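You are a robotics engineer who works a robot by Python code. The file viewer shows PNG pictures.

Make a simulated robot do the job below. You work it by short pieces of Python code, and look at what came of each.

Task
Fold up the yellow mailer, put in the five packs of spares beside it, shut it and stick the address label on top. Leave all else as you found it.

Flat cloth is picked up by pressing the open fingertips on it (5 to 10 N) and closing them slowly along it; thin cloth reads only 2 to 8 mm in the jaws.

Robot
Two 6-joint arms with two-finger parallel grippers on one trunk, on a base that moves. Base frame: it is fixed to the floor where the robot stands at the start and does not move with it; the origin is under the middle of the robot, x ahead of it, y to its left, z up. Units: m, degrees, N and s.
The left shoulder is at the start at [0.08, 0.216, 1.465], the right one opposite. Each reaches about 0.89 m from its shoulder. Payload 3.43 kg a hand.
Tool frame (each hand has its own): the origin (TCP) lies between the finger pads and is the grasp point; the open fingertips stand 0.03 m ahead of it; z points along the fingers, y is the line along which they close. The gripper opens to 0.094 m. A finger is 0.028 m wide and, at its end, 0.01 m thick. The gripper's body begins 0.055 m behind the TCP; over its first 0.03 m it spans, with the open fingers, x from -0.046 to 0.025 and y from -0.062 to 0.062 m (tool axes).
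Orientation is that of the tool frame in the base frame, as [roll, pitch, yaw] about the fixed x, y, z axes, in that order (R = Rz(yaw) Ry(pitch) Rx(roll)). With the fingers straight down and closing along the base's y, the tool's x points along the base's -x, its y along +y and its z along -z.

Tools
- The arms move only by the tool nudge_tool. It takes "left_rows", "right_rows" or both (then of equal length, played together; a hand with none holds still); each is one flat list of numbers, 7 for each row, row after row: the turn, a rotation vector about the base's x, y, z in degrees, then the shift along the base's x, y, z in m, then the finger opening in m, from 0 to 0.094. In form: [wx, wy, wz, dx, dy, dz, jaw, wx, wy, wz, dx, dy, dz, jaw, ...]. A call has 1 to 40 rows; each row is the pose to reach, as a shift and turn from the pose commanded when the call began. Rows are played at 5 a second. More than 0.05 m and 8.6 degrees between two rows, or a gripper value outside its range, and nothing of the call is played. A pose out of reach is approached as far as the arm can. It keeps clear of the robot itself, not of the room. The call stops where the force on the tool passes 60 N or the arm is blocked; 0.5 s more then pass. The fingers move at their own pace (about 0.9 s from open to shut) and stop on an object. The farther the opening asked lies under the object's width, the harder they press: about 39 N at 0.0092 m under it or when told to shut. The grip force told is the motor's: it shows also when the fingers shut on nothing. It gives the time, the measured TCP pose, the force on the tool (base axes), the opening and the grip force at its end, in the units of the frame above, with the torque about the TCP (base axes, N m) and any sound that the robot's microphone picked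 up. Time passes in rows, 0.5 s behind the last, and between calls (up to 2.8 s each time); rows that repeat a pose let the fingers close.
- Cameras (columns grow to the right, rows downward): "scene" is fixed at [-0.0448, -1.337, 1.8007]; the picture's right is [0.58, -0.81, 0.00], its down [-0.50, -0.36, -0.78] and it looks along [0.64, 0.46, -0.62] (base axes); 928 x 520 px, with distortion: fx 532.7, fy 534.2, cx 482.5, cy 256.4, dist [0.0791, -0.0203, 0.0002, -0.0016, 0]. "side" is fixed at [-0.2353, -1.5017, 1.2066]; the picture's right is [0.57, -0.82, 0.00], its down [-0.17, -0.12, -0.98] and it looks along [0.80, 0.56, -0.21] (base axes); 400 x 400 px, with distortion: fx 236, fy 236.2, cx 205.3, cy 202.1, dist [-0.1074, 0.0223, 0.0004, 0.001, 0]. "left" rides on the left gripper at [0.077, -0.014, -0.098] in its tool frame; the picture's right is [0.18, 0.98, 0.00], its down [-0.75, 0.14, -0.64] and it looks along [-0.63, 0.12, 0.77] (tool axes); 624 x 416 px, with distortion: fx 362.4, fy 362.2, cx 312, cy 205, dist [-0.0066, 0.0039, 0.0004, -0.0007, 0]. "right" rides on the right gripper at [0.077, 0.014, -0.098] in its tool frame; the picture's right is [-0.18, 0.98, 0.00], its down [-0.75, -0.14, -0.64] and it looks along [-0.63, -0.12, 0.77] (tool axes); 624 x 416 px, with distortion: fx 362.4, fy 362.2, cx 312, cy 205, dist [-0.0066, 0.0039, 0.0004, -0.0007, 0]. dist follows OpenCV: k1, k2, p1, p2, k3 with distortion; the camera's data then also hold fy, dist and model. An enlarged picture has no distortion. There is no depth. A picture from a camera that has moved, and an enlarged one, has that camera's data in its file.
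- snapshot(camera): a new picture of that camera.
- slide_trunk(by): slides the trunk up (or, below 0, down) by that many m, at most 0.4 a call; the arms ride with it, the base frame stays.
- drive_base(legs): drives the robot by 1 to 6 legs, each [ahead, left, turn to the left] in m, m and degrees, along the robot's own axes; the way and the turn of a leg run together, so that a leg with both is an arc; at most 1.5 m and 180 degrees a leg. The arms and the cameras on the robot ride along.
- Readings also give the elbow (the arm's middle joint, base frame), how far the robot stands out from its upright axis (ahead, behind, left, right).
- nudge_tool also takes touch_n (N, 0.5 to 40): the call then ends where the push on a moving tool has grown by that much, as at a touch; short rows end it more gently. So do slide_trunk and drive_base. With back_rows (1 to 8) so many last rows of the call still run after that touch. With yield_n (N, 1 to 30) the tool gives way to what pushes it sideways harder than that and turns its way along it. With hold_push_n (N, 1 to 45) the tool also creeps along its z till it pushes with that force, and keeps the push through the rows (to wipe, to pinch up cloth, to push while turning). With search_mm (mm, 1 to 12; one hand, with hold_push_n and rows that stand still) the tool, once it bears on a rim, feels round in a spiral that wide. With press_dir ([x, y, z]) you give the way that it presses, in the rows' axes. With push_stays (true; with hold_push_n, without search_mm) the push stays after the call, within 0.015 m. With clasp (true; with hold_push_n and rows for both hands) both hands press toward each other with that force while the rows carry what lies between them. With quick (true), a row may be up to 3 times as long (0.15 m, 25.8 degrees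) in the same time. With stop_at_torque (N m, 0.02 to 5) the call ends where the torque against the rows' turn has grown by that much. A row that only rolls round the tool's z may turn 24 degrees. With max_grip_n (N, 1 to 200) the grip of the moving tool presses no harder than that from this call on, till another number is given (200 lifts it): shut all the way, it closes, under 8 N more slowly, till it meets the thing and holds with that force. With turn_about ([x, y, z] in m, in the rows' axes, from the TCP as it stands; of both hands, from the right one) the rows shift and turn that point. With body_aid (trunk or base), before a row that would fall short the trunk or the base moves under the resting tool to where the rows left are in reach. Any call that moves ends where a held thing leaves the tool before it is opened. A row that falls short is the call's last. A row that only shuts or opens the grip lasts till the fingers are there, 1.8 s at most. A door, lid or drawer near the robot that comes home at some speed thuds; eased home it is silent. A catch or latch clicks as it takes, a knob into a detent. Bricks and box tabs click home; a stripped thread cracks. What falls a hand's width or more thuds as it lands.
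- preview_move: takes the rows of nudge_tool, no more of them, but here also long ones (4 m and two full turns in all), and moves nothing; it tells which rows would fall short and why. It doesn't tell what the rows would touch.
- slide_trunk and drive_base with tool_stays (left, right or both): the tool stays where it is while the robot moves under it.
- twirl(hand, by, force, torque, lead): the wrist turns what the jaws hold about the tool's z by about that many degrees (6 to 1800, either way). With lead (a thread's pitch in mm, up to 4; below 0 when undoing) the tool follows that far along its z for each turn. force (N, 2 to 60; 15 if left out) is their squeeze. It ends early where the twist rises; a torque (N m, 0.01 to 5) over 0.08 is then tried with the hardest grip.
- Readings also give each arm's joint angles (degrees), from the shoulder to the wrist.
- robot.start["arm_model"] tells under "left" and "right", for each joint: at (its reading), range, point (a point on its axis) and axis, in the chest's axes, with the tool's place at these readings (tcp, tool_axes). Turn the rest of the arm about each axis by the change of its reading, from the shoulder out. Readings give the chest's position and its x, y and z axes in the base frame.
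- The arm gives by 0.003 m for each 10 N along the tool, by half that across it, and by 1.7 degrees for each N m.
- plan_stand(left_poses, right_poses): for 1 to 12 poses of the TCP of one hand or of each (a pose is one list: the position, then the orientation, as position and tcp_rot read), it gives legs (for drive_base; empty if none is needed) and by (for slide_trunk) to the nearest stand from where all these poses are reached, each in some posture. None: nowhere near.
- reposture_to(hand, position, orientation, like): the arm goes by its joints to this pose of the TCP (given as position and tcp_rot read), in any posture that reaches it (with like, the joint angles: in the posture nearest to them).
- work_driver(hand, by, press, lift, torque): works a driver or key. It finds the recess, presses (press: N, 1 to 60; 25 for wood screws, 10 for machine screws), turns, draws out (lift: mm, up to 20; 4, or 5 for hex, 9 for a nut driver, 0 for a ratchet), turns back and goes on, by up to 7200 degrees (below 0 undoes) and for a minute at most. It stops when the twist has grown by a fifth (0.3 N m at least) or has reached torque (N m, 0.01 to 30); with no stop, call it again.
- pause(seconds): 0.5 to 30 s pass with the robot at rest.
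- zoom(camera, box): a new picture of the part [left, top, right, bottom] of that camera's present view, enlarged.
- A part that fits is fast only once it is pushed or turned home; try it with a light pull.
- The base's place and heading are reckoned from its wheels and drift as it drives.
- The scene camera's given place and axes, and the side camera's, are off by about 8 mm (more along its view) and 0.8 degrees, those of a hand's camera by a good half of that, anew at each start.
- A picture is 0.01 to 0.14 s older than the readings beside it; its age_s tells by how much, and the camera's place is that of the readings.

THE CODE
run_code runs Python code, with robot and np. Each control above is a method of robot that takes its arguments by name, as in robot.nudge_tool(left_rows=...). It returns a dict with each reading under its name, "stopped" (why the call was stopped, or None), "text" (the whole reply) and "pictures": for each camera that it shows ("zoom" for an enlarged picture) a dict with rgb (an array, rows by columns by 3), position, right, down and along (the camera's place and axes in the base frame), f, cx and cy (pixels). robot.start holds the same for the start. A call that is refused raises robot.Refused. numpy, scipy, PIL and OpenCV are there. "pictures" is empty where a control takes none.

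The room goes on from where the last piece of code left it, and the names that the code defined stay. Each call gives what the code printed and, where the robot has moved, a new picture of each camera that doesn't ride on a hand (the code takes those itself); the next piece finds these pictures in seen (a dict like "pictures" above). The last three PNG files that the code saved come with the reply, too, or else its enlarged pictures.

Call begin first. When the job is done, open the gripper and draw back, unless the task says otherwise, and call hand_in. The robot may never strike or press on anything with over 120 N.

Request:
begin()

```text
The code runs in /workdir/runs/start0.
time: 0.0
left_position: [0.5264, 0.4691, 1.0231]
left_tcp_rot: [180.0, 0.1, -180.0]
left_wrist_force: [0.2, -0.2, 0.2]
left_moment: [-0.03, -0.03, 0.02]
left_finger_gap: 0.0939
left_gripper_force: 0.0
left_joint angles: [29.6, 27.7, 0.0, 81.1, 0.0, -108.8, -29.6]
left_elbow: [0.2516, 0.3169, 1.1632]
right_position: [0.3793, -0.2619, 0.9854]
right_tcp_rot: [180.0, -0.1, 180.0]
right_wrist_force: [0.0, -1.0, -0.4]
right_moment: [0.0, -0.03, 0.02]
right_finger_gap: 0.094
right_gripper_force: 0.1
right_joint angles: [8.9, -6.5, 0.0, 119.6, 0.0, -113.0, -8.9]
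right_elbow: [0.0776, -0.2152, 1.1001]
trunk travel left (down, up): [-0.796, 0.044]
robot x, y, heading: [0.0008, 0.0023, 0.3]
stands out: [0.579, 0.332, 0.532, 0.324]
chest position: [0.0005, 0.0005, 1.465]
chest axes: [[1.0, 0.0, -0.0002], [0.0, 1.0, -0.0001], [0.0002, 0.0001, 1.0]]
at 0 s; pictures: scene, side
```

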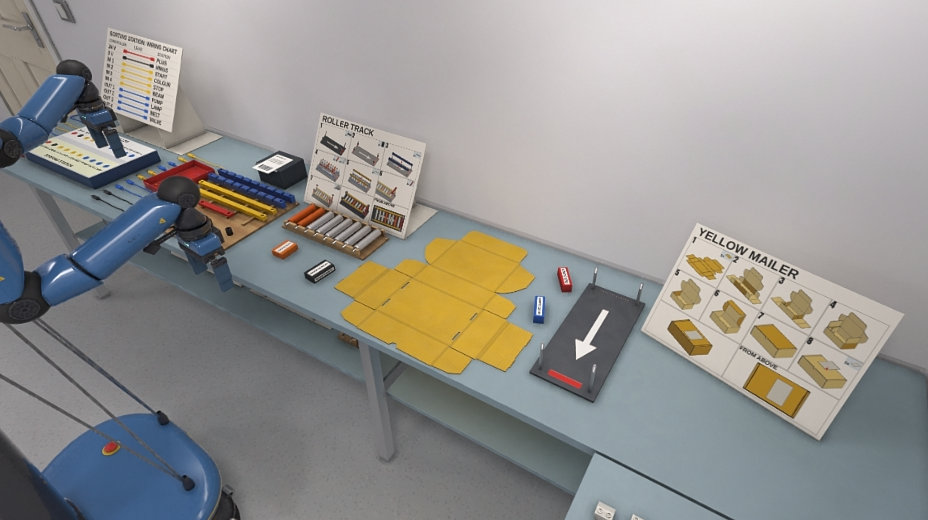

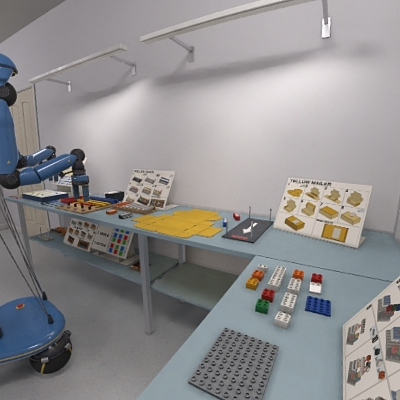

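```python
from PIL import Image
def save(p,name):
    Image.fromarray(p['rgb']).save(name)
def Z(cam,box,name=None):
    r=robot.zoom(camera=cam,box=box); p=r['pictures']['zoom']
    if name: save(p,name)
    return p
z1=Z('scene',[635,215,915,445],'a.png')
z2=Z('scene',[320,215,560,385],'b.png')
z3=Z('scene',[230,130,400,300],'c.png')
print(z1['rgb'].shape, z1.keys())
print(robot.start.keys()); print(robot.start['arm_model'])
```

```text
(518, 928, 3) dict_keys(['position', 'right', 'down', 'along', 'f', 'cx', 'cy', 'age_s', 'rgb'])
dict_keys(['stopped', 'text', 'time', 'left_position', 'left_tcp_rot', 'left_wrist_force', 'left_moment', 'left_finger_gap', 'left_gripper_force', 'left_joint angles', 'left_elbow', 'right_position', 'right_tcp_rot', 'right_wrist_force', 'right_moment', 'right_finger_gap', 'right_gripper_force', 'right_joint angles', 'right_elbow', 'trunk travel left (down, up)', 'robot x, y, heading', 'stands out', 'chest position', 'chest axes', 'pictures', 'arm_model'])
{'left': {'at': [29.62, 27.71, 0.0, 81.07, 0.0, -108.78, -29.61], 'range': [[-107.0, 107.0], [-66.0, 124.0], [0.0, 0.0], [2.0, 147.0], [-164.0, 164.0], [-115.0, 115.0], [-172.0, 172.0]], 'point': [[0.0797, 0.2155, 0.1021], [0.0797, 0.2156, 0.0002], [0.1237, 0.2405, -0.096], [0.2548, 0.3151, -0.3034], [0.3488, 0.3685, -0.3057], [0.5265, 0.4695, -0.2361], [0.5265, 0.4695, -0.3061]], 'axis': [[-0.0002, -0.0001, 1.0], [0.4942, -0.8694, 0.0001], [0.0, 0.0, 0.0], [0.4942, -0.8694, 0.0001], [-0.823, -0.4678, -0.3222], [0.4942, -0.8694, 0.0], [-0.0002, -0.0001, 1.0]], 'slides': [False, False, False, False, False, False, False], 'tcp': [0.5266, 0.4695, -0.4411], 'tool_axes': [[-1.0, -0.0001, -0.0002], [-0.0001, 1.0, 0.0001], [0.0002, 0.0001, -1.0]]}, 'right': {'at': [8.85, -6.52, 0.0, 119.57, -0.01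, -113.03, -8.88], 'range': [[-107.0, 107.0], [-66.0, 124.0], [0.0, 0.0], [2.0, 147.0], [-164.0, 164.0], [-115.0, 115.0], [-172.0, 172.0]], 'point': [[0.0797, -0.2157, 0.1021], [0.0797, -0.2157, 0.0002], [0.0675, -0.2138, -0.1078], [0.0755, -0.215, -0.3641], [0.1822, -0.2316, -0.3583], [0.3785, -0.2622, -0.2737], [0.3785, -0.2622, -0.3437]], 'axis': [[0.0002, 0.0001, -1.0], [-0.1539, -0.9881, -0.0001], [0.0, 0.0, 0.0], [-0.1539, -0.9881, -0.0001], [0.9091, -0.1416, 0.3918], [-0.1539, -0.9881, 0.0001], [0.0006, -0.0001, -1.0]], 'slides': [False, False, False, False, False, False, False], 'tcp': [0.3786, -0.2622, -0.4787], 'tool_axes': [[-1.0, -0.0004, -0.0006], [-0.0004, 1.0, -0.0001], [0.0006, -0.0001, -1.0]]}}
at 0 s; pictures: a.png, b.png, c.png
```

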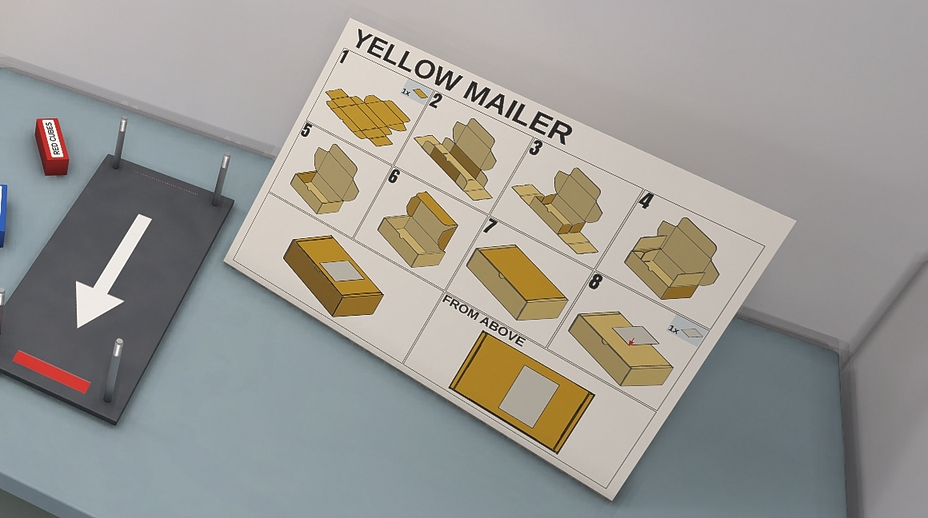

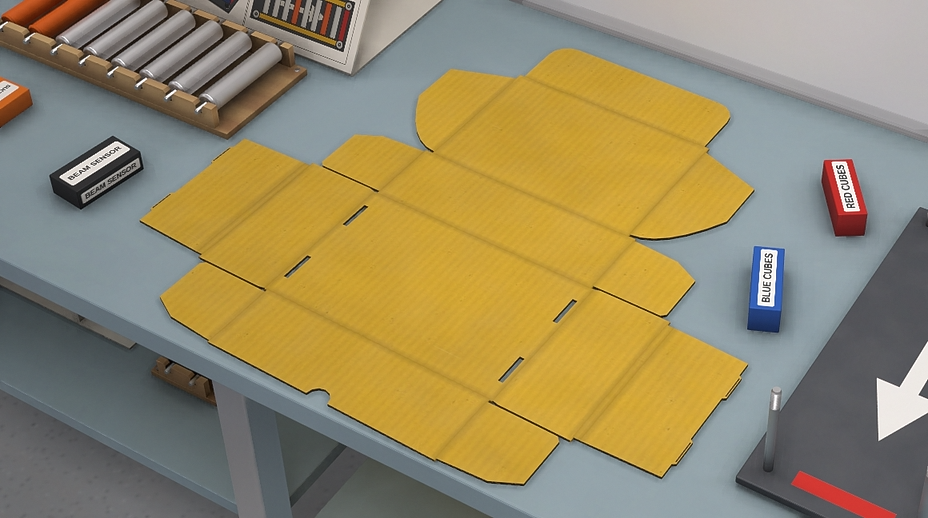

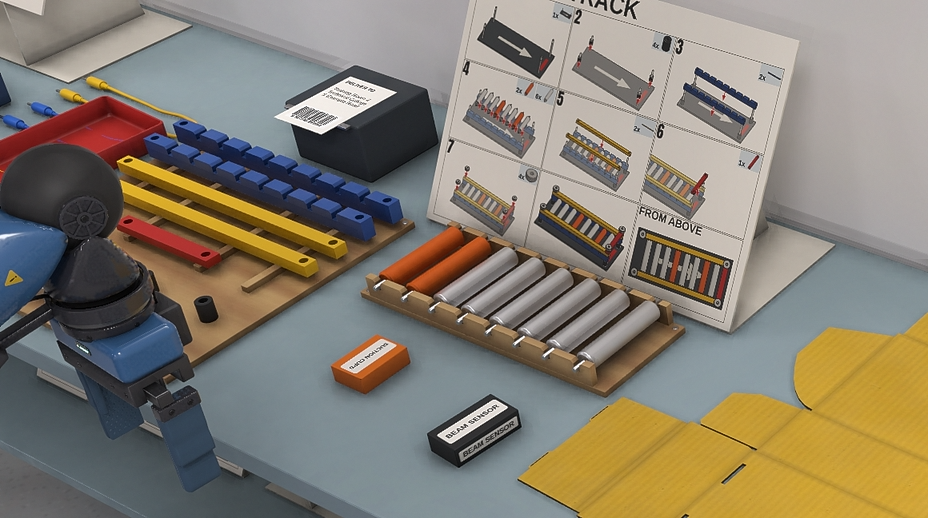

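```python
z1=Z('scene',[675,240,790,320],'a.png')
z2=Z('scene',[765,275,890,365],'b.png')
z3=Z('scene',[660,295,800,385],'c.png')
```

```text
at 0 s; pictures: a.png, b.png, c.png
```

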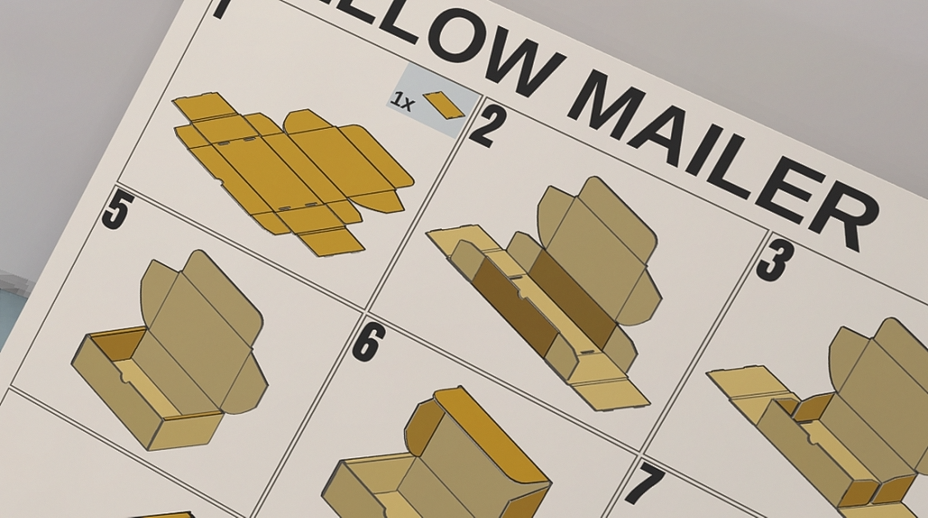

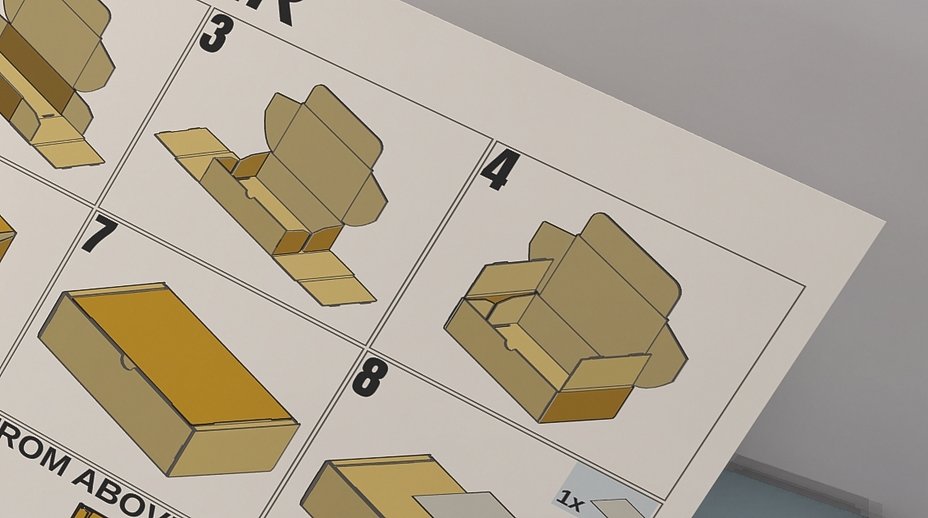

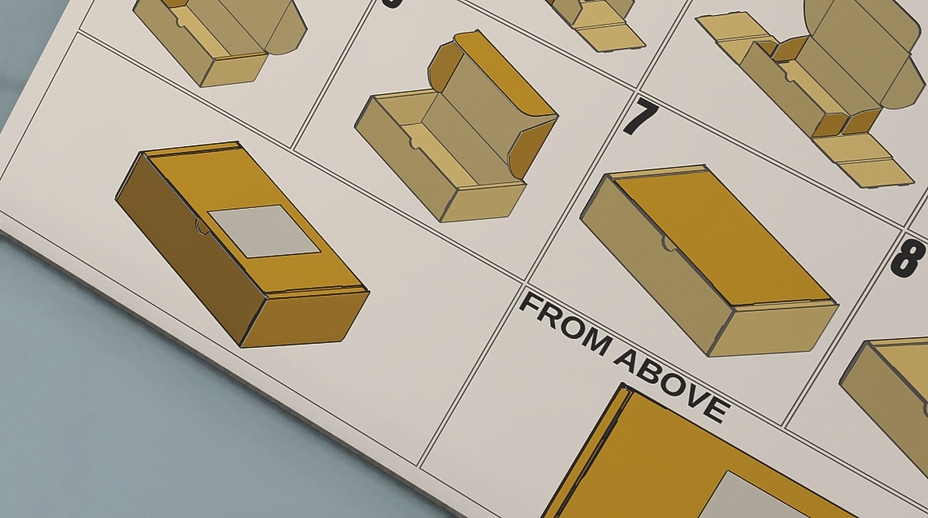

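```python
import cv2
from scipy.spatial.transform import Rotation as Rot
np.set_printoptions(precision=4,suppress=True,linewidth=150)
def ray(p,u,v):
    f=p['f']; fy=p.get('fy',f)
    if p.get('dist') is not None and np.any(np.array(p['dist'])!=0):
        K=np.array([[f,0,p['cx']],[0,fy,p['cy']],[0,0,1.]])
        x,y=cv2.undistortPoints(np.array([[[u,v]]],float),K,np.array(p['dist'],float))[0,0]
    else:
        x=(u-p['cx'])/f; y=(v-p['cy'])/fy
    d=np.array(p['along'])+x*np.array(p['right'])+y*np.array(p['down'])
    return np.array(p['position'],float), d/np.linalg.norm(d)
def onz(p,u,v,z):
    o,d=ray(p,u,v); return o+d*(z-o[2])/d[2]
def proj(p,X):
    X=np.atleast_2d(np.array(X,float))-np.array(p['position'])
    R=np.array([p['right'],p['down'],p['along']],float)
    c=X@R.T
    f=p['f']; fy=p.get('fy',f)
    K=np.array([[f,0,p['cx']],[0,fy,p['cy']],[0,0,1.]])
    d=np.array(p['dist'],float) if p.get('dist') is not None else np.zeros(5)
    return cv2.projectPoints(c,np.zeros(3),np.zeros(3),K,d)[0][:,0]
def tri(*rays):
    A=np.zeros((3,3));b=np.zeros(3)
    for o,d in rays:
        M=np.eye(3)-np.outer(d,d);A+=M;b+=M@o
    X=np.linalg.solve(A,b)
    return X,[np.linalg.norm((np.eye(3)-np.outer(d,d))@(X-o)) for o,d in rays]
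def S(cam,name=None):
    p=robot.snapshot(camera=cam)['pictures'][cam]
    if name: save(p,name)
    return p
sc0=robot.start['pictures']['scene']; sd0=robot.start['pictures']['side']
print({k:v for k,v in sc0.items() if k!='rgb'})
pl=S('left','a.png'); pr=S('right','b.png')
print({k:v for k,v in pr.items() if k!='rgb'})
z3=Z('side',[90,170,290,270],'c.png')
```

```text
{'position': array([-0.0448, -1.337 ,  1.8007]), 'right': array([ 0.5848, -0.8112,  0.    ]), 'down': array([-0.5026, -0.3623, -0.7849]), 'along': array([ 0.6367,  0.459 , -0.6196]), 'f': 532.7, 'cx': 482.5, 'cy': 256.4, 'fy': 534.2, 'dist': array([ 0.0791, -0.0203,  0.0002, -0.0016,  0.    ]), 'model': 'radial', 'age_s': 0.074}
{'position': array([ 0.3031, -0.2477,  1.0827]), 'right': array([0.1837, 0.983 , 0.    ]), 'down': array([ 0.7537, -0.1408,  0.6419]), 'along': array([ 0.631 , -0.118 , -0.7668]), 'f': 362.4, 'cx': 312.0, 'cy': 205.0, 'fy': 362.2, 'dist': array([-0.0066,  0.0039,  0.0004, -0.0007,  0.    ]), 'model': 'radial', 'age_s': 0.041}
at 0 s; pictures: a.png, b.png, c.png
```

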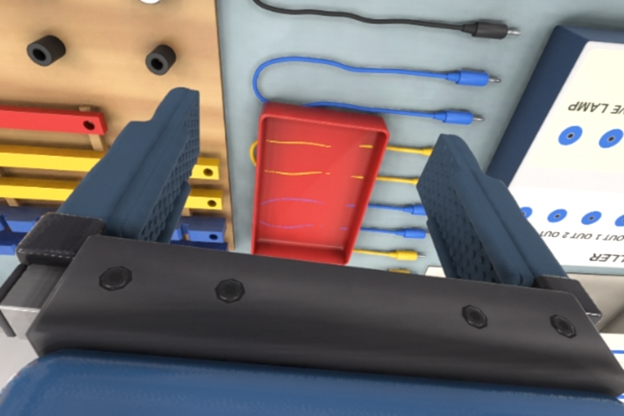

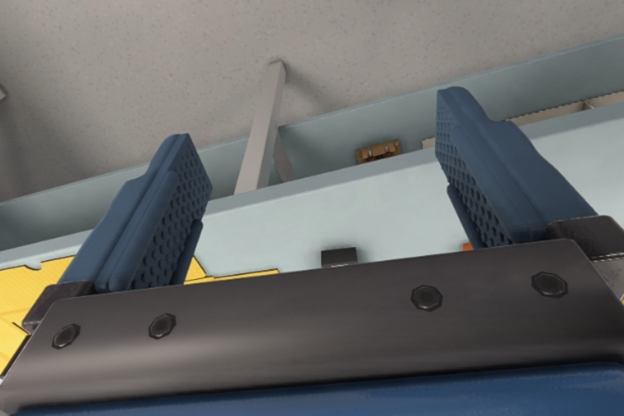

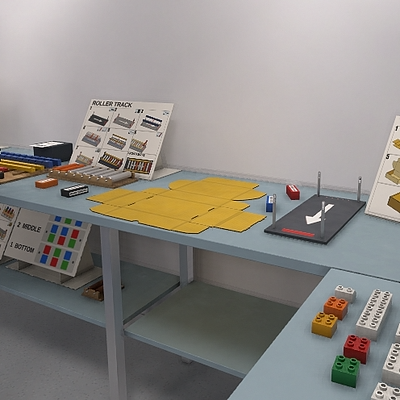

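```python
zs=Z('scene',[320,215,560,385],'a.png')
zd=Z('side',[125,185,245,255],'b.png')
zz=Z('scene',[100,130,340,300],'c.png')
for uv in [(440,300),(540,308),(565,278),(319,271),(285,249),(275,165),(365,345),(590,450),(600,455)]:
    print(uv,onz(sc0,*uv,0.8),onz(sc0,*uv,0.75))
```

```text
(440, 300) [ 0.7591 -0.6137  0.8   ] [ 0.7993 -0.5776  0.75  ]
(540, 308) [ 0.8925 -0.8526  0.8   ] [ 0.9394 -0.8284  0.75  ]
(565, 278) [ 1.0413 -0.847   0.8   ] [ 1.0956 -0.8225  0.75  ]
(319, 271) [ 0.6503 -0.2502  0.8   ] [ 0.685  -0.1959  0.75  ]
(285, 249) [ 0.6609 -0.0859  0.8   ] [ 0.6962 -0.0234  0.75  ]
(275, 165) [0.9762 0.3707 0.8   ] [1.0273 0.456  0.75  ]
(365, 345) [ 0.5242 -0.5661  0.8   ] [ 0.5526 -0.5275  0.75  ]
(590, 450) [ 0.5925 -1.151   0.8   ] [ 0.6243 -1.1418  0.75  ]
(600, 455) [ 0.5945 -1.1724  0.8   ] [ 0.6264 -1.1642  0.75  ]
at 0 s; pictures: a.png, b.png, c.png
```

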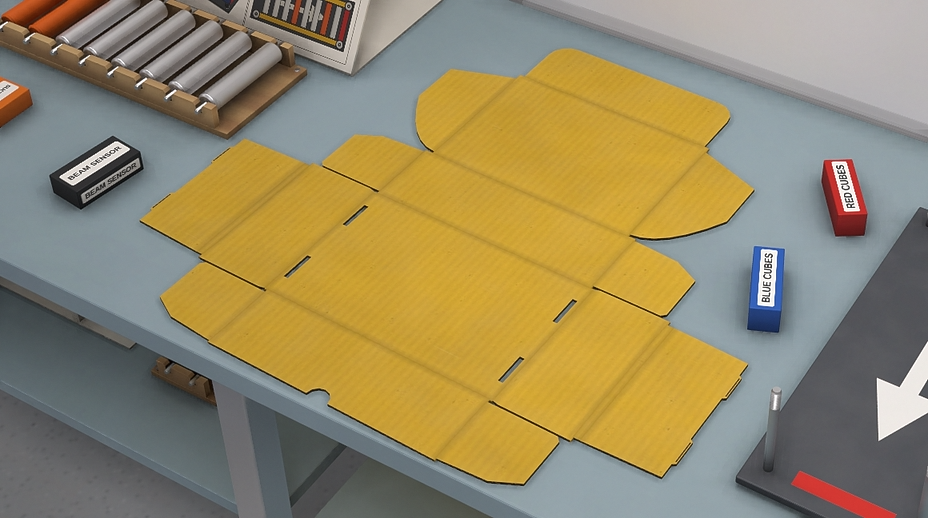

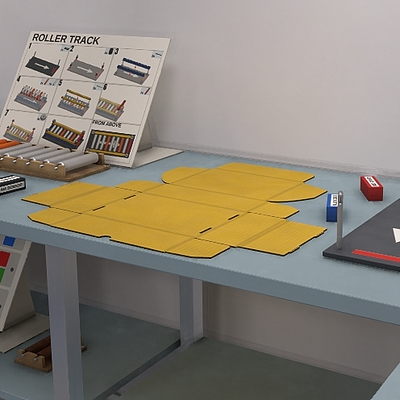

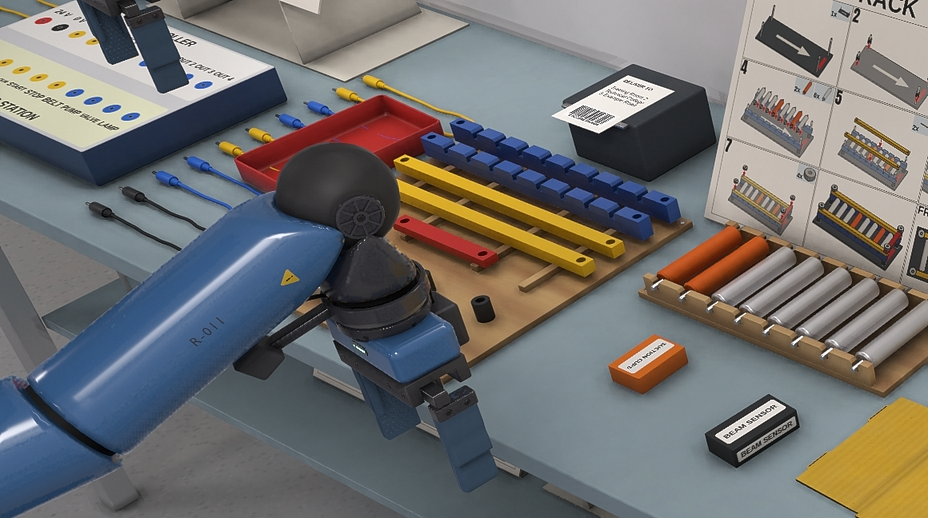

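```python
pairs=[((528,483),(211,257)),((664,476),(284,254)),((139,221),(21,199)),((753,190),(327,191)),((320,392),(104,236)),((748,362),(326,229))]
for a,b in pairs:
    print(tri(ray(zs,*a),ray(zd,*b)))
def ortho(p,z,x0,x1,y0,y1,res=0.001):
    # image: up = +x, left = +y
    xs=np.arange(x1,x0,-res); ys=np.arange(y1,y0,-res)
    XX,YY=np.meshgrid(xs,ys,indexing='ij')
    P=np.stack([XX.ravel(),YY.ravel(),np.full(XX.size,z)],1)
    X=P-np.array(p['position']); R=np.array([p['right'],p['down'],p['along']],float); c=X@R.T
    x=c[:,0]/c[:,2]; y=c[:,1]/c[:,2]
    d=p.get('dist')
    if d is not None:
        r2=x*x+y*y; k=1+d[0]*r2+d[1]*r2*r2
        x,y=x*k+2*d[2]*x*y+d[3]*(r2+2*x*x), y*k+d[2]*(r2+2*y*y)+2*d[3]*x*y
    u=(x*p['f']+p['cx']); v=(y*p.get('fy',p['f'])+p['cy'])
    u[c[:,2]<=0]=-1
    im=cv2.remap(p['rgb'],u.reshape(XX.shape).astype(np.float32),v.reshape(XX.shape).astype(np.float32),cv2.INTER_LINEAR)
    return im
def grid(im,x0,x1,y0,y1,res,step=0.05):
    im=im.copy()
    for x in np.arange(np.ceil(x0/step)*step,x1,step):
        r=int(round((x1-x)/res)); cv2.line(im,(0,r),(12,r),(255,0,0),1); cv2.putText(im,'%.2f'%x,(14,r+4),0,0.4,(255,0,0),1)
        for y in np.arange(np.ceil(y0/step)*step,y1,step):
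            c=int(round((y1-y)/res)); cv2.drawMarker(im,(c,r),(255,0,0),0,5,1)
    for y in np.arange(np.ceil(y0/step)*step,y1,step):
        c=int(round((y1-y)/res)); cv2.line(im,(c,0),(c,12),(255,0,0),1); cv2.putText(im,'%.2f'%y,(c-18,24),0,0.4,(255,0,0),1)
    return im
```

```text
(array([ 0.5874, -0.8211,  0.8099]), [np.float64(0.0004542952794058522), np.float64(0.00045429527940598816)])
(array([ 0.6529, -0.9035,  0.8122]), [np.float64(0.001328355200400897), np.float64(0.0013283552004007687)])
(array([ 0.6182, -0.3505,  0.8113]), [np.float64(0.00017856324705607681), np.float64(0.0001785632470562952)])
(array([ 0.9805, -0.782 ,  0.8129]), [np.float64(6.207259837139167e-05), np.float64(6.207259837107831e-05)])
(array([ 0.5616, -0.6276,  0.811 ]), [np.float64(0.0002772316327500465), np.float64(0.0002772316327499619)])
(array([ 0.7943, -0.8912,  0.8095]), [np.float64(0.00028149526712157365), np.float64(0.00028149526712164077)])
at 0 s; pictures: none, as the robot has not moved
```

```python
b=(0.5,1.1,-1.0,-0.25)
Image.fromarray(grid(ortho(zs,0.811,*b,0.0008),*b,0.0008)).save('a.png')
b=(0.3,1.3,-1.3,0.9)
Image.fromarray(grid(ortho(sc0,0.811,*b,0.002),*b,0.002,0.1)).save('b.png')
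```

```text
at 0 s; pictures: a.png, b.png
```

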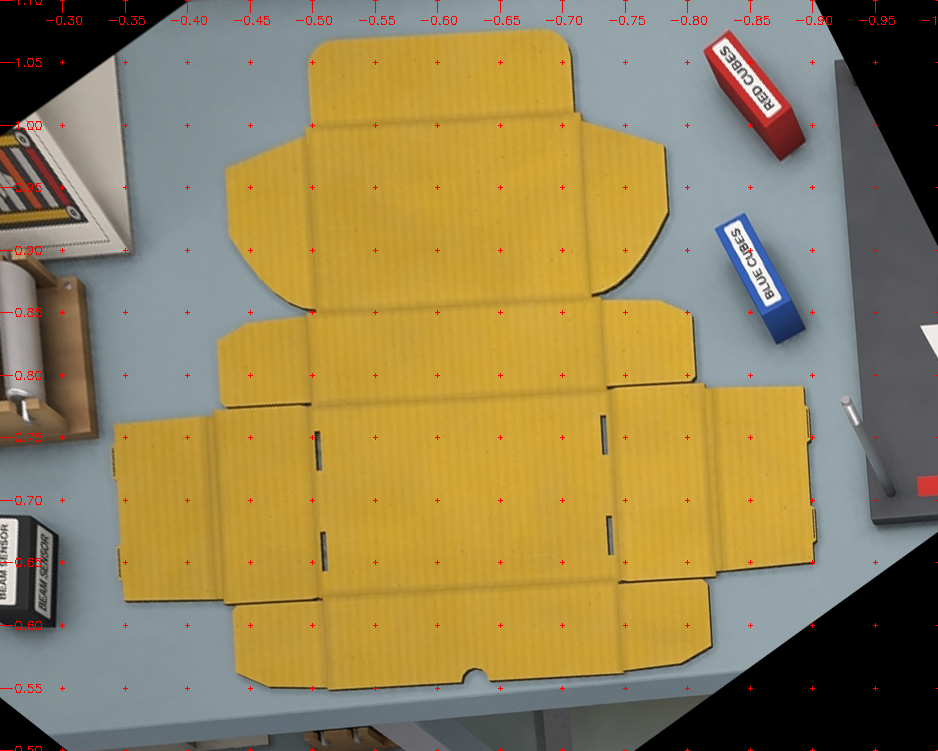

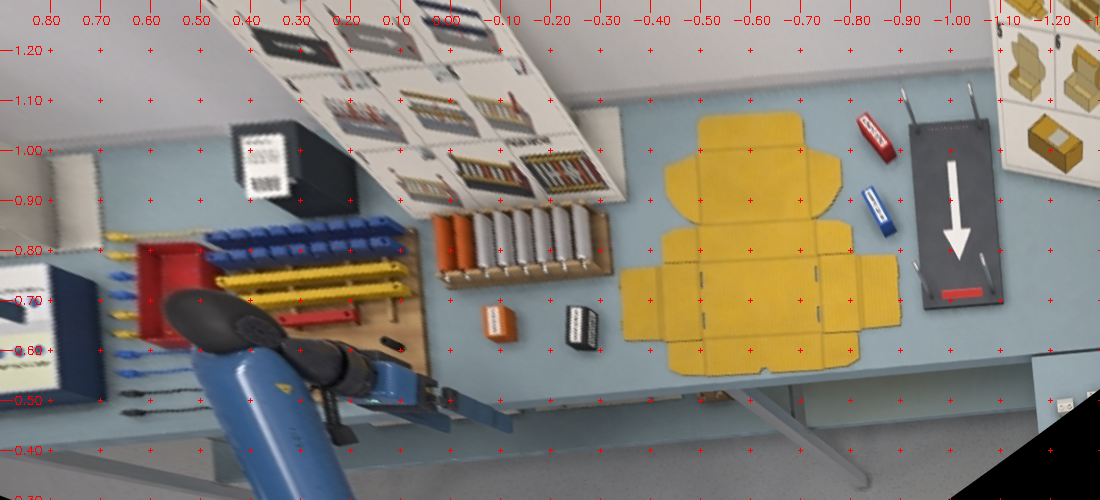

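```python
ST=dict(robot.start)
def upd(r):
    for k,v in r.items():
        if k not in('pictures',): ST[k]=v
    return r
def RPY(e): return Rot.from_euler('xyz',e,degrees=True)
def pose(h): return np.array(ST[h+'_position'],float), RPY(ST[h+'_tcp_rot'])
CMD={h:[*pose(h),0.094] for h in('left','right')}
def sync(h=None):
    for k in ([h] if h else ['left','right']):
        CMD[k][0],CMD[k][1]=pose(k)
def TR(z,y):
    z=np.array(z,float);z/=np.linalg.norm(z); y=np.array(y,float); y-=z*(y@z); y/=np.linalg.norm(y)
    return Rot.from_matrix(np.stack([np.cross(y,z),y,z],1))
def mkrows(h,wps,step=0.03,astep=7):
    # wps: list of (pos,rot,jaw[,n]); None keeps
    p0,R0,j0=CMD[h]; p,R,j=p0,R0,j0; out=[]
    for w in wps:
        q=p if w[0] is None else np.array(w[0],float); Q=R if w[1] is None else w[1]; k=j if w[2] is None else w[2]
        rv=(Q*R.inv()).as_rotvec()
        n=w[3] if len(w)>3 else max(1,int(np.ceil(max(np.linalg.norm(q-p)/step,np.degrees(np.linalg.norm(rv))/astep)-1e-6)))
        for i in range(1,n+1):
            out.append((p+(q-p)*i/n,Rot.from_rotvec(rv*i/n)*R,k))
        p,R,j=q,Q,k
    return out
def flat(h,seq):
    p0,R0,_=CMD[h]; o=[]
    for p,R,j in seq: o+=list(np.degrees((R*R0.inv()).as_rotvec()))+list(p-p0)+[j]
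    return [float(x) for x in o]
def show(r,hs):
    for h in hs:
        print(h[0].upper(),np.array(r[h+'_position']),r[h+'_tcp_rot'],'F',r[h+'_wrist_force'],'gap',r[h+'_finger_gap'],'g',r[h+'_gripper_force'],'q',r[h+'_joint angles'])
    if r.get('stopped'): print('STOPPED:',r['stopped'])
    known=('time','left_','right_','trunk travel','robot x','stands out','chest')
    for l in r['text'].split('\n'):
        if l and not l.startswith(known): print('  >',l)
def play(L=None,R=None,quiet=False,**kw):
    n=max(len(L or []),len(R or []))
    if L: L=L+[L[-1]]*(n-len(L))
    if R: R=R+[R[-1]]*(n-len(R))
    hs=[h for h,s in(('left',L),('right',R)) if s]
    for i in range(0,n,40):
        a={}
        if L: a['left_rows']=flat('left',L[i:i+40])
        if R: a['right_rows']=flat('right',R[i:i+40])
        r=upd(robot.nudge_tool(**a,**kw))
        for h,s in(('left',L),('right',R)):
            if s:
                e=s[min(n,i+40)-1]; CMD[h]=[e[0].copy(),e[1],e[2]]
                if r['stopped'] or 'hold_push_n' in kw or 'yield_n' in kw: sync(h)
        if r['stopped']: break
    if not quiet or r['stopped']: show(r,hs)
    return r
def mv(h,*wps,step=0.03,astep=7,**kw):
    s=mkrows(h,wps,step,astep)
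    return play(**{('L' if h=='left' else 'R'):s},**kw)
def prev(h,*wps):
    s=mkrows(h,wps,0.2,30)
    r=robot.preview_move(**{h+'_rows':flat(h,s)}); print(r['text'])
DOWN=TR([0,0,-1],[0,1,0])
def tilt(a,yaw=0): # fingers pitched forward by a deg, then yawed
    return Rot.from_euler('z',yaw,degrees=True)*Rot.from_euler('y',-a,degrees=True)*DOWN
r=play(L=mkrows('left',[([0.55,0.3,1.2],None,None)]),R=mkrows('right',[([0.55,-0.2,1.2],None,None)]))
print(r['text']); print(r['pictures'].keys())
pl=S('left','a.png'); pr=S('right','b.png')
```

```text
L [0.5282 0.4507 1.0418] [180.0, 0.1, -180.0] F [0.1, -0.2, 0.9] gap 0.0939 g 0.1 q [27.7, 27.3, 0.0, 85.3, 0.0, -112.7, -27.7]
R [ 0.3907 -0.2586  0.9982] [180.0, -0.1, 180.0] F [-0.6, 0.6, -0.2] gap 0.094 g 0.0 q [7.7, -4.1, 0.0, 119.5, 0.0, -115.4, -7.7]
  > right hand out of reach, approached as far as the arm can: row 1 (row 1: joint 5 at its end (1 is at the shoulder); short by 0.009 m and 0.0 degrees)
  > left joints allow a turn about the tool's z of: [140.0, -200.0]
  > right joints allow a turn about the tool's z of: [180.0, -160.0]
time: 1.1
left_position: [0.5282, 0.4507, 1.0418]
left_tcp_rot: [180.0, 0.1, -180.0]
left_wrist_force: [0.1, -0.2, 0.9]
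left_moment: [0.01, -0.02, -0.02]
left_finger_gap: 0.0939
left_gripper_force: 0.1
left_joint angles: [27.7, 27.3, 0.0, 85.3, 0.0, -112.7, -27.7]
left_elbow: [0.2548, 0.308, 1.1586]
right_position: [0.3907, -0.2586, 0.9982]
right_tcp_rot: [180.0, -0.1, 180.0]
right_wrist_force: [-0.6, 0.6, -0.2]
right_moment: [0.01, 0.02, 0.01]
right_finger_gap: 0.094
right_gripper_force: 0.0
right_joint angles: [7.7, -4.1, 0.0, 119.5, 0.0, -115.4, -7.7]
right_elbow: [0.0878, -0.2181, 1.1015]
right hand out of reach, approached as far as the arm can: row 1 (row 1: joint 5 at its end (1 is at the shoulder); short by 0.009 m and 0.0 degrees)
left joints allow a turn about the tool's z of: [140.0, -200.0]
right joints allow a turn about the tool's z of: [180.0, -160.0]
trunk travel left (down, up): [-0.796, 0.044]
robot x, y, heading: [0.0008, 0.0023, 0.3]
stands out: [0.58, 0.332, 0.514, 0.319]
chest position: [0.0001, 0.001, 1.465]
chest axes: [[1.0, 0.0, 0.0001], [0.0, 1.0, -0.0004], [-0.0001, 0.0004, 1.0]]
dict_keys([])
at 1 s; pictures: scene, side, a.png, b.png
```

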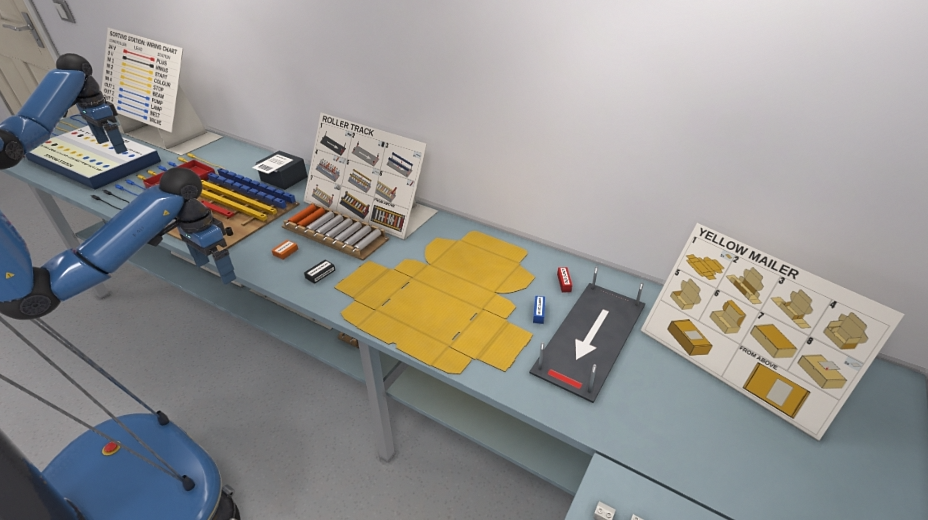

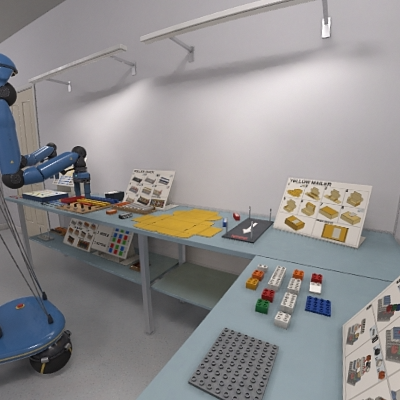

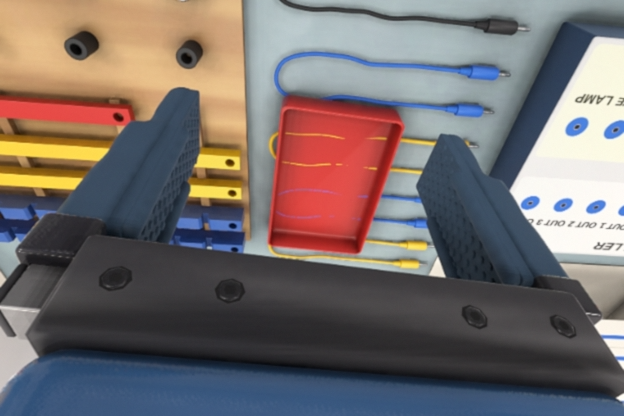

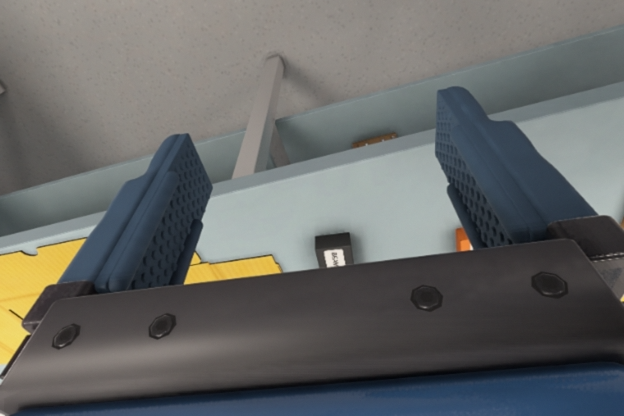

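```python
from scipy.optimize import least_squares
AM=robot.start['arm_model']
def fk(h,q,chest=None,full=False):
    m=AM[h]; R=np.eye(3); t=np.zeros(3); pts=[]
    for i in range(7):
        a=np.array(m['axis'][i]); p=np.array(m['point'][i]); pts.append(R@p+t)
        if np.linalg.norm(a)<0.5: continue
        Ri=Rot.from_rotvec(a/np.linalg.norm(a)*np.radians(q[i]-m['at'][i])).as_matrix()
        t=R@(p-Ri@p)+t; R=R@Ri
    P=R@np.array(m['tcp'])+t; Q=R@np.array(m['tool_axes']).T
    cp,cR=chest if chest is not None else chest_now()
    if full: return cp+cR@P,Rot.from_matrix(cR@Q),[cp+cR@x for x in pts]
    return cp+cR@P,Rot.from_matrix(cR@Q)
def chest_now(): return np.array(ST['chest position']),np.array(ST['chest axes']).T
IDX=[0,1,3,4,5,6]
def ik(h,p,R,q0=None,chest=None):
    q0=np.array(ST[h+'_joint angles'] if q0 is None else q0,float)
    rg=np.array(AM[h]['range'])[IDX]
    def f(x):
        q=np.zeros(7);q[IDX]=x; P,Q=fk(h,q,chest)
        return np.r_[P-p,0.2*(Q*R.inv()).as_rotvec()]
    s=least_squares(f,np.clip(q0[IDX],rg[:,0]+.01,rg[:,1]-.01),bounds=(rg[:,0],rg[:,1]),x_scale=50,max_nfev=60)
    q=np.zeros(7);q[IDX]=s.x
    return q,np.linalg.norm(s.fun)
print(fk('right',ST['right_joint angles'])[0],ST['right_position'])
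_play=play
def play(L=None,R=None,quiet=False,**kw):
    n=max(len(L or []),len(R or []))
    if L: L=L+[L[-1]]*(n-len(L))
    if R: R=R+[R[-1]]*(n-len(R))
    hs=[h for h,s in(('left',L),('right',R)) if s]
    for i in range(0,n,40):
        a={}
        if L: a['left_rows']=flat('left',L[i:i+40])
        if R: a['right_rows']=flat('right',R[i:i+40])
        r=upd(robot.nudge_tool(**a,**kw))
        r['bad']=bool(r['stopped']) or 'out of reach' in r['text']
        for h,s in(('left',L),('right',R)):
            if s:
                e=s[min(n,i+40)-1]; CMD[h]=[e[0].copy(),e[1],e[2]]
                if r['bad'] or 'hold_push_n' in kw or 'yield_n' in kw: sync(h)
        if r['bad']: break
    if not quiet or r['bad']: show(r,hs)
    return r
def show(r,hs=('left','right')):
    for h in hs:
        print(h[0].upper(),np.array(r[h+'_position']),r[h+'_tcp_rot'],'F',r[h+'_wrist_force'],'gap',r[h+'_finger_gap'],'g',r[h+'_gripper_force'],'q',r[h+'_joint angles'])
    if r.get('stopped'): print('STOPPED:',r['stopped'])
    known=('time','left_','right_','trunk travel','robot x','stands out','chest','left joints allow','right joints allow')
    for l in r['text'].split('\n'):
        if l and not l.startswith(known): print('  >',l)
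sync()
for h,p in(('left',[0.55,0.2,1.2]),('right',[0.55,-0.15,1.2])):
    print(ik(h,np.array(p),tilt(40)))
r=play(L=mkrows('left',[([0.55,0.45,1.05],tilt(40),None),([0.55,0.2,1.2],None,None)]),R=mkrows('right',[([0.45,-0.25,1.02],tilt(40),None),([0.55,-0.15,1.2],None,None)]))
pl=S('left','a.png'); pr=S('right','b.png')
```

```text
[ 0.3909 -0.2569  0.9991] [0.3907, -0.2586, 0.9982]
(array([  -2.7874,   13.7362,    0.    ,  130.2347,   -1.861 , -104.0148,    1.675 ]), np.float64(4.6425252252229e-11))
(array([ -10.8301,   14.4168,    0.    ,  129.1273,   -7.134 , -103.9655,    6.6187]), np.float64(1.0094017595851863e-12))
L [0.5518 0.1991 1.2017] [-179.7, 39.9, -179.8] F [-0.1, -0.3, -1.0] gap 0.0939 g 0.1 q [-2.7, 14.0, 0.0, 130.3, -1.8, -104.3, 1.8]
R [ 0.5467 -0.1478  1.2024] [-179.9, 40.2, -180.0] F [0.4, 0.1, -0.5] gap 0.094 g 0.0 q [-11.3, 14.4, 0.0, 130.1, -7.5, -104.6, 6.7]
at 5 s; pictures: scene, side, a.png, b.png
```

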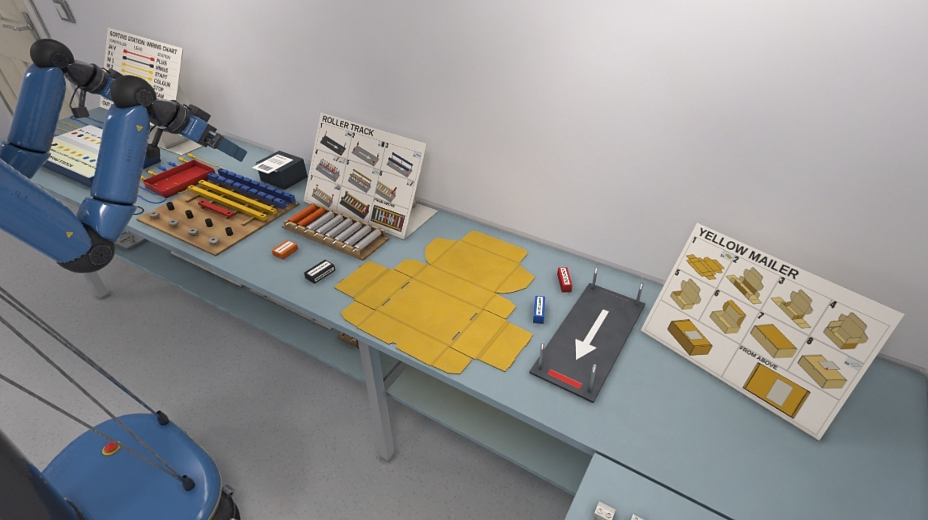

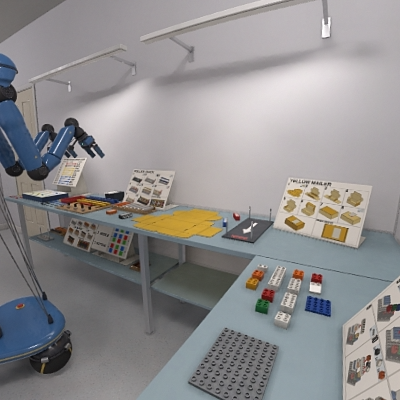

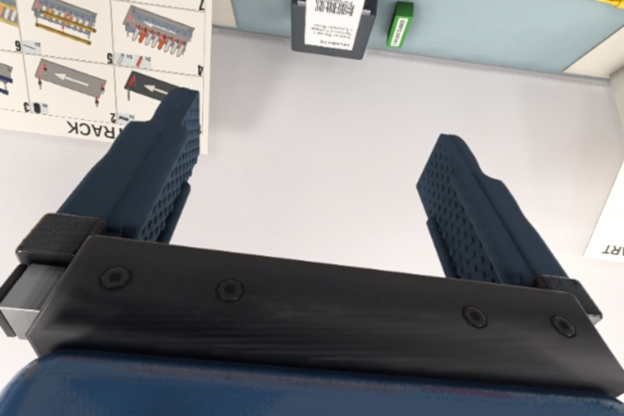

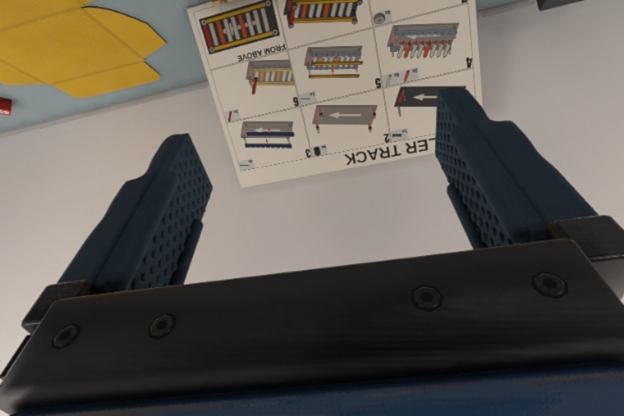

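```python
r=mv('left',([0.66,0.28,1.15],tilt(22),None))
pl=S('left','a.png')
zl=Z('left',[200,0,440,160],'b.png')
```

```text
L [0.6647 0.279  1.1471] [-180.0, 22.0, 180.0] F [-1.6, -0.3, 0.4] gap 0.0939 g 0.2 q [7.2, 33.6, 0.0, 92.2, 2.8, -103.9, -6.1]
at 7 s; pictures: scene, side, a.png, b.png
```

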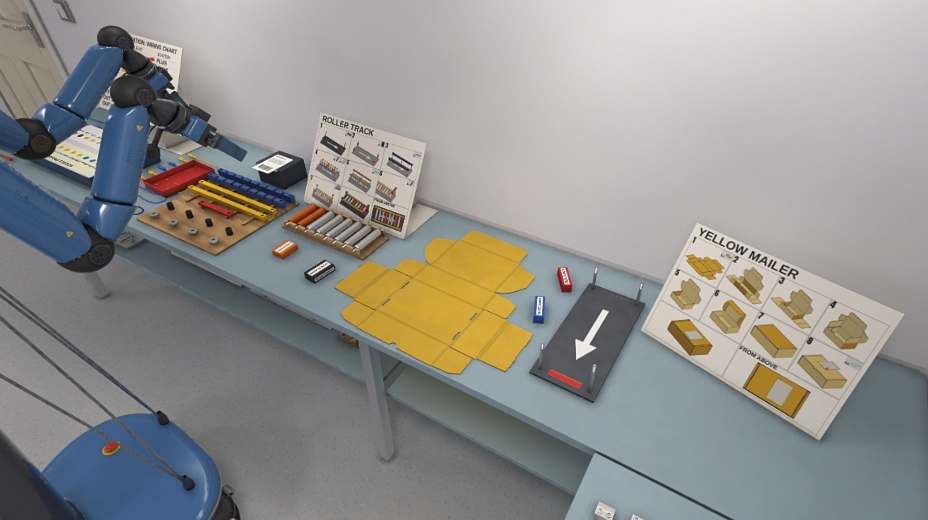

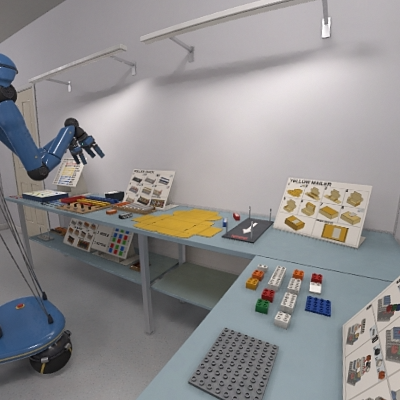

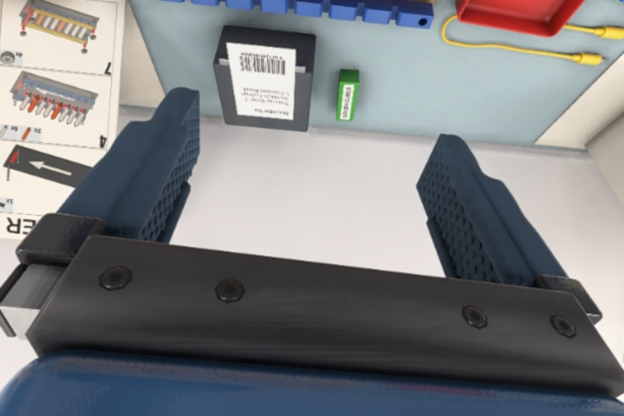

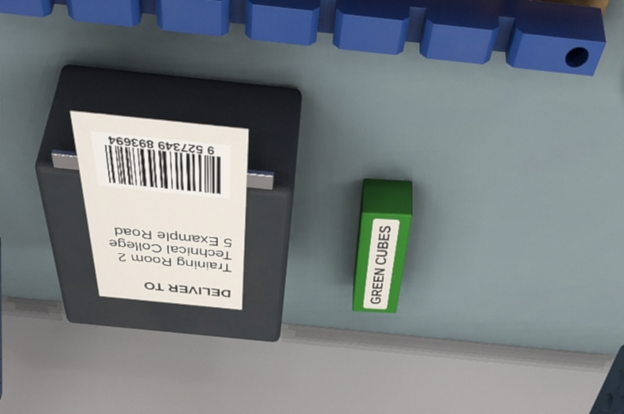

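```python
pl_green=pl; zl_green=zl
print(onz(pl,347,100,0.84),onz(pl,262,45,0.88))
r=mv('left',([0.55,0.2,1.2],tilt(40),None),quiet=True)
r=upd(robot.drive_base(legs=[[0.03,-0.655,0],[0.0,0,2.9],[0.11,0,0]]))
print(r['text']); sync()
```

```text
[0.9192 0.3511 0.84  ] [0.8236 0.2338 0.88  ]
time: 14.8
left_position: [0.6875, -0.4134, 1.2012]
left_tcp_rot: [179.9, 39.8, -176.2]
left_wrist_force: [-0.4, 0.6, -1.1]
left_moment: [0.0, -0.02, -0.01]
left_finger_gap: 0.0939
left_gripper_force: 0.0
left_joint angles: [-2.4, 14.3, 0.0, 129.9, -1.8, -104.4, 1.5]
left_elbow: [0.3429, -0.4267, 1.1255]
right_position: [0.7044, -0.7642, 1.2023]
right_tcp_rot: [179.9, 40.2, -176.3]
right_wrist_force: [0.0, 0.9, -0.1]
right_moment: [-0.01, 0.03, -0.03]
right_finger_gap: 0.094
right_gripper_force: 0.1
right_joint angles: [-11.3, 14.4, 0.0, 130.1, -7.5, -104.6, 6.7]
right_elbow: [0.3611, -0.8261, 1.1244]
trunk travel left (down, up): [-0.796, 0.044]
robot x, y, heading: [0.1504, -0.649, 3.9]
stands out: [0.584, 0.389, 0.338, 0.344]
chest position: [0.1489, -0.6488, 1.4643]
chest axes: [[0.998, 0.0625, -0.0014], [-0.0625, 0.998, -0.0001], [0.0014, 0.0002, 1.0]]
at 15 s; pictures: scene, side
```

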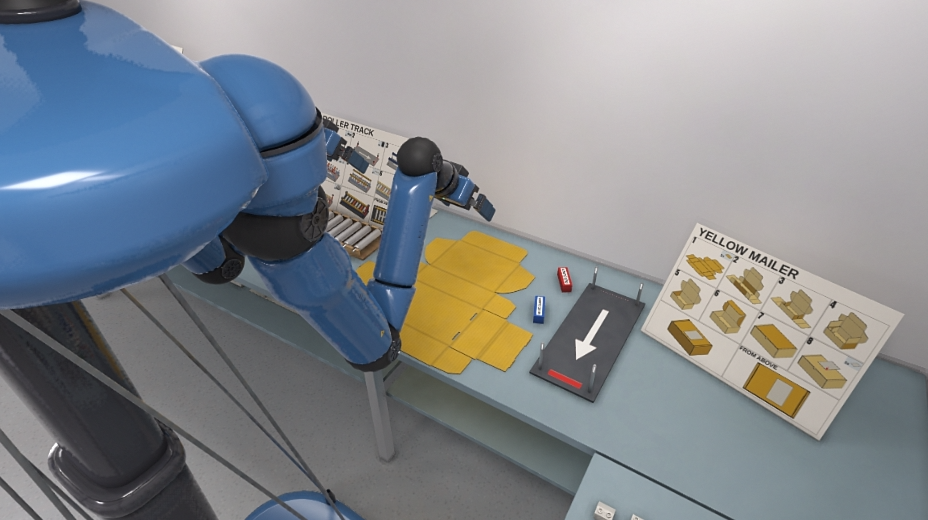

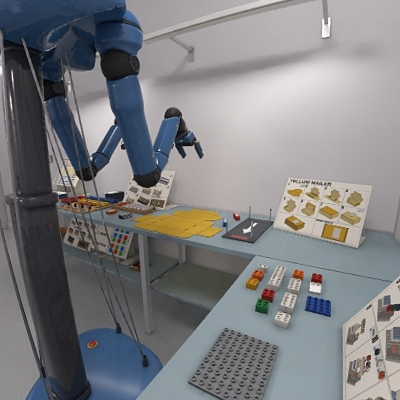

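```python
YAW=3.3
for h,p,a in(('left',[0.56,-0.52,1.0],3),('right',[0.56,-0.75,1.0],3)):
    print(ik(h,np.array(p),tilt(a,YAW)))
r=play(L=mkrows('left',[([0.62,-0.48,1.06],tilt(20,YAW),None),([0.56,-0.50,1.0],tilt(3,YAW),None)]),R=mkrows('right',[([0.62,-0.78,1.06],tilt(20,YAW),None),([0.56,-0.76,1.0],tilt(3,YAW),None)]))
robot.pause(seconds=0.5)
pl=S('left','a.png'); pr=S('right','b.png')
```

```text
(array([ -18.9346,    1.1152,    0.    ,  114.2053,   -1.0622, -112.4092,   18.2248]), np.float64(3.1382459370733765e-07))
(array([ -15.8424,   -2.0561,    0.    ,  117.7165,   -0.9244, -112.7135,   15.744 ]), np.float64(6.28577108202583e-09))
L [ 0.5568 -0.4993  1.0014] [179.9, 3.4, -176.7] F [-0.6, 0.0, 0.2] gap 0.0939 g 0.1 q [-15.8, -0.1, 0.0, 115.7, -1.1, -112.4, 15.1]
R [ 0.5598 -0.7592  0.9991] [-179.6, 3.1, -177.0] F [0.1, -0.5, -0.1] gap 0.094 g 0.0 q [-14.6, -2.6, 0.0, 118.1, -1.3, -112.5, 14.6]
at 18 s; pictures: scene, side, a.png, b.png
```

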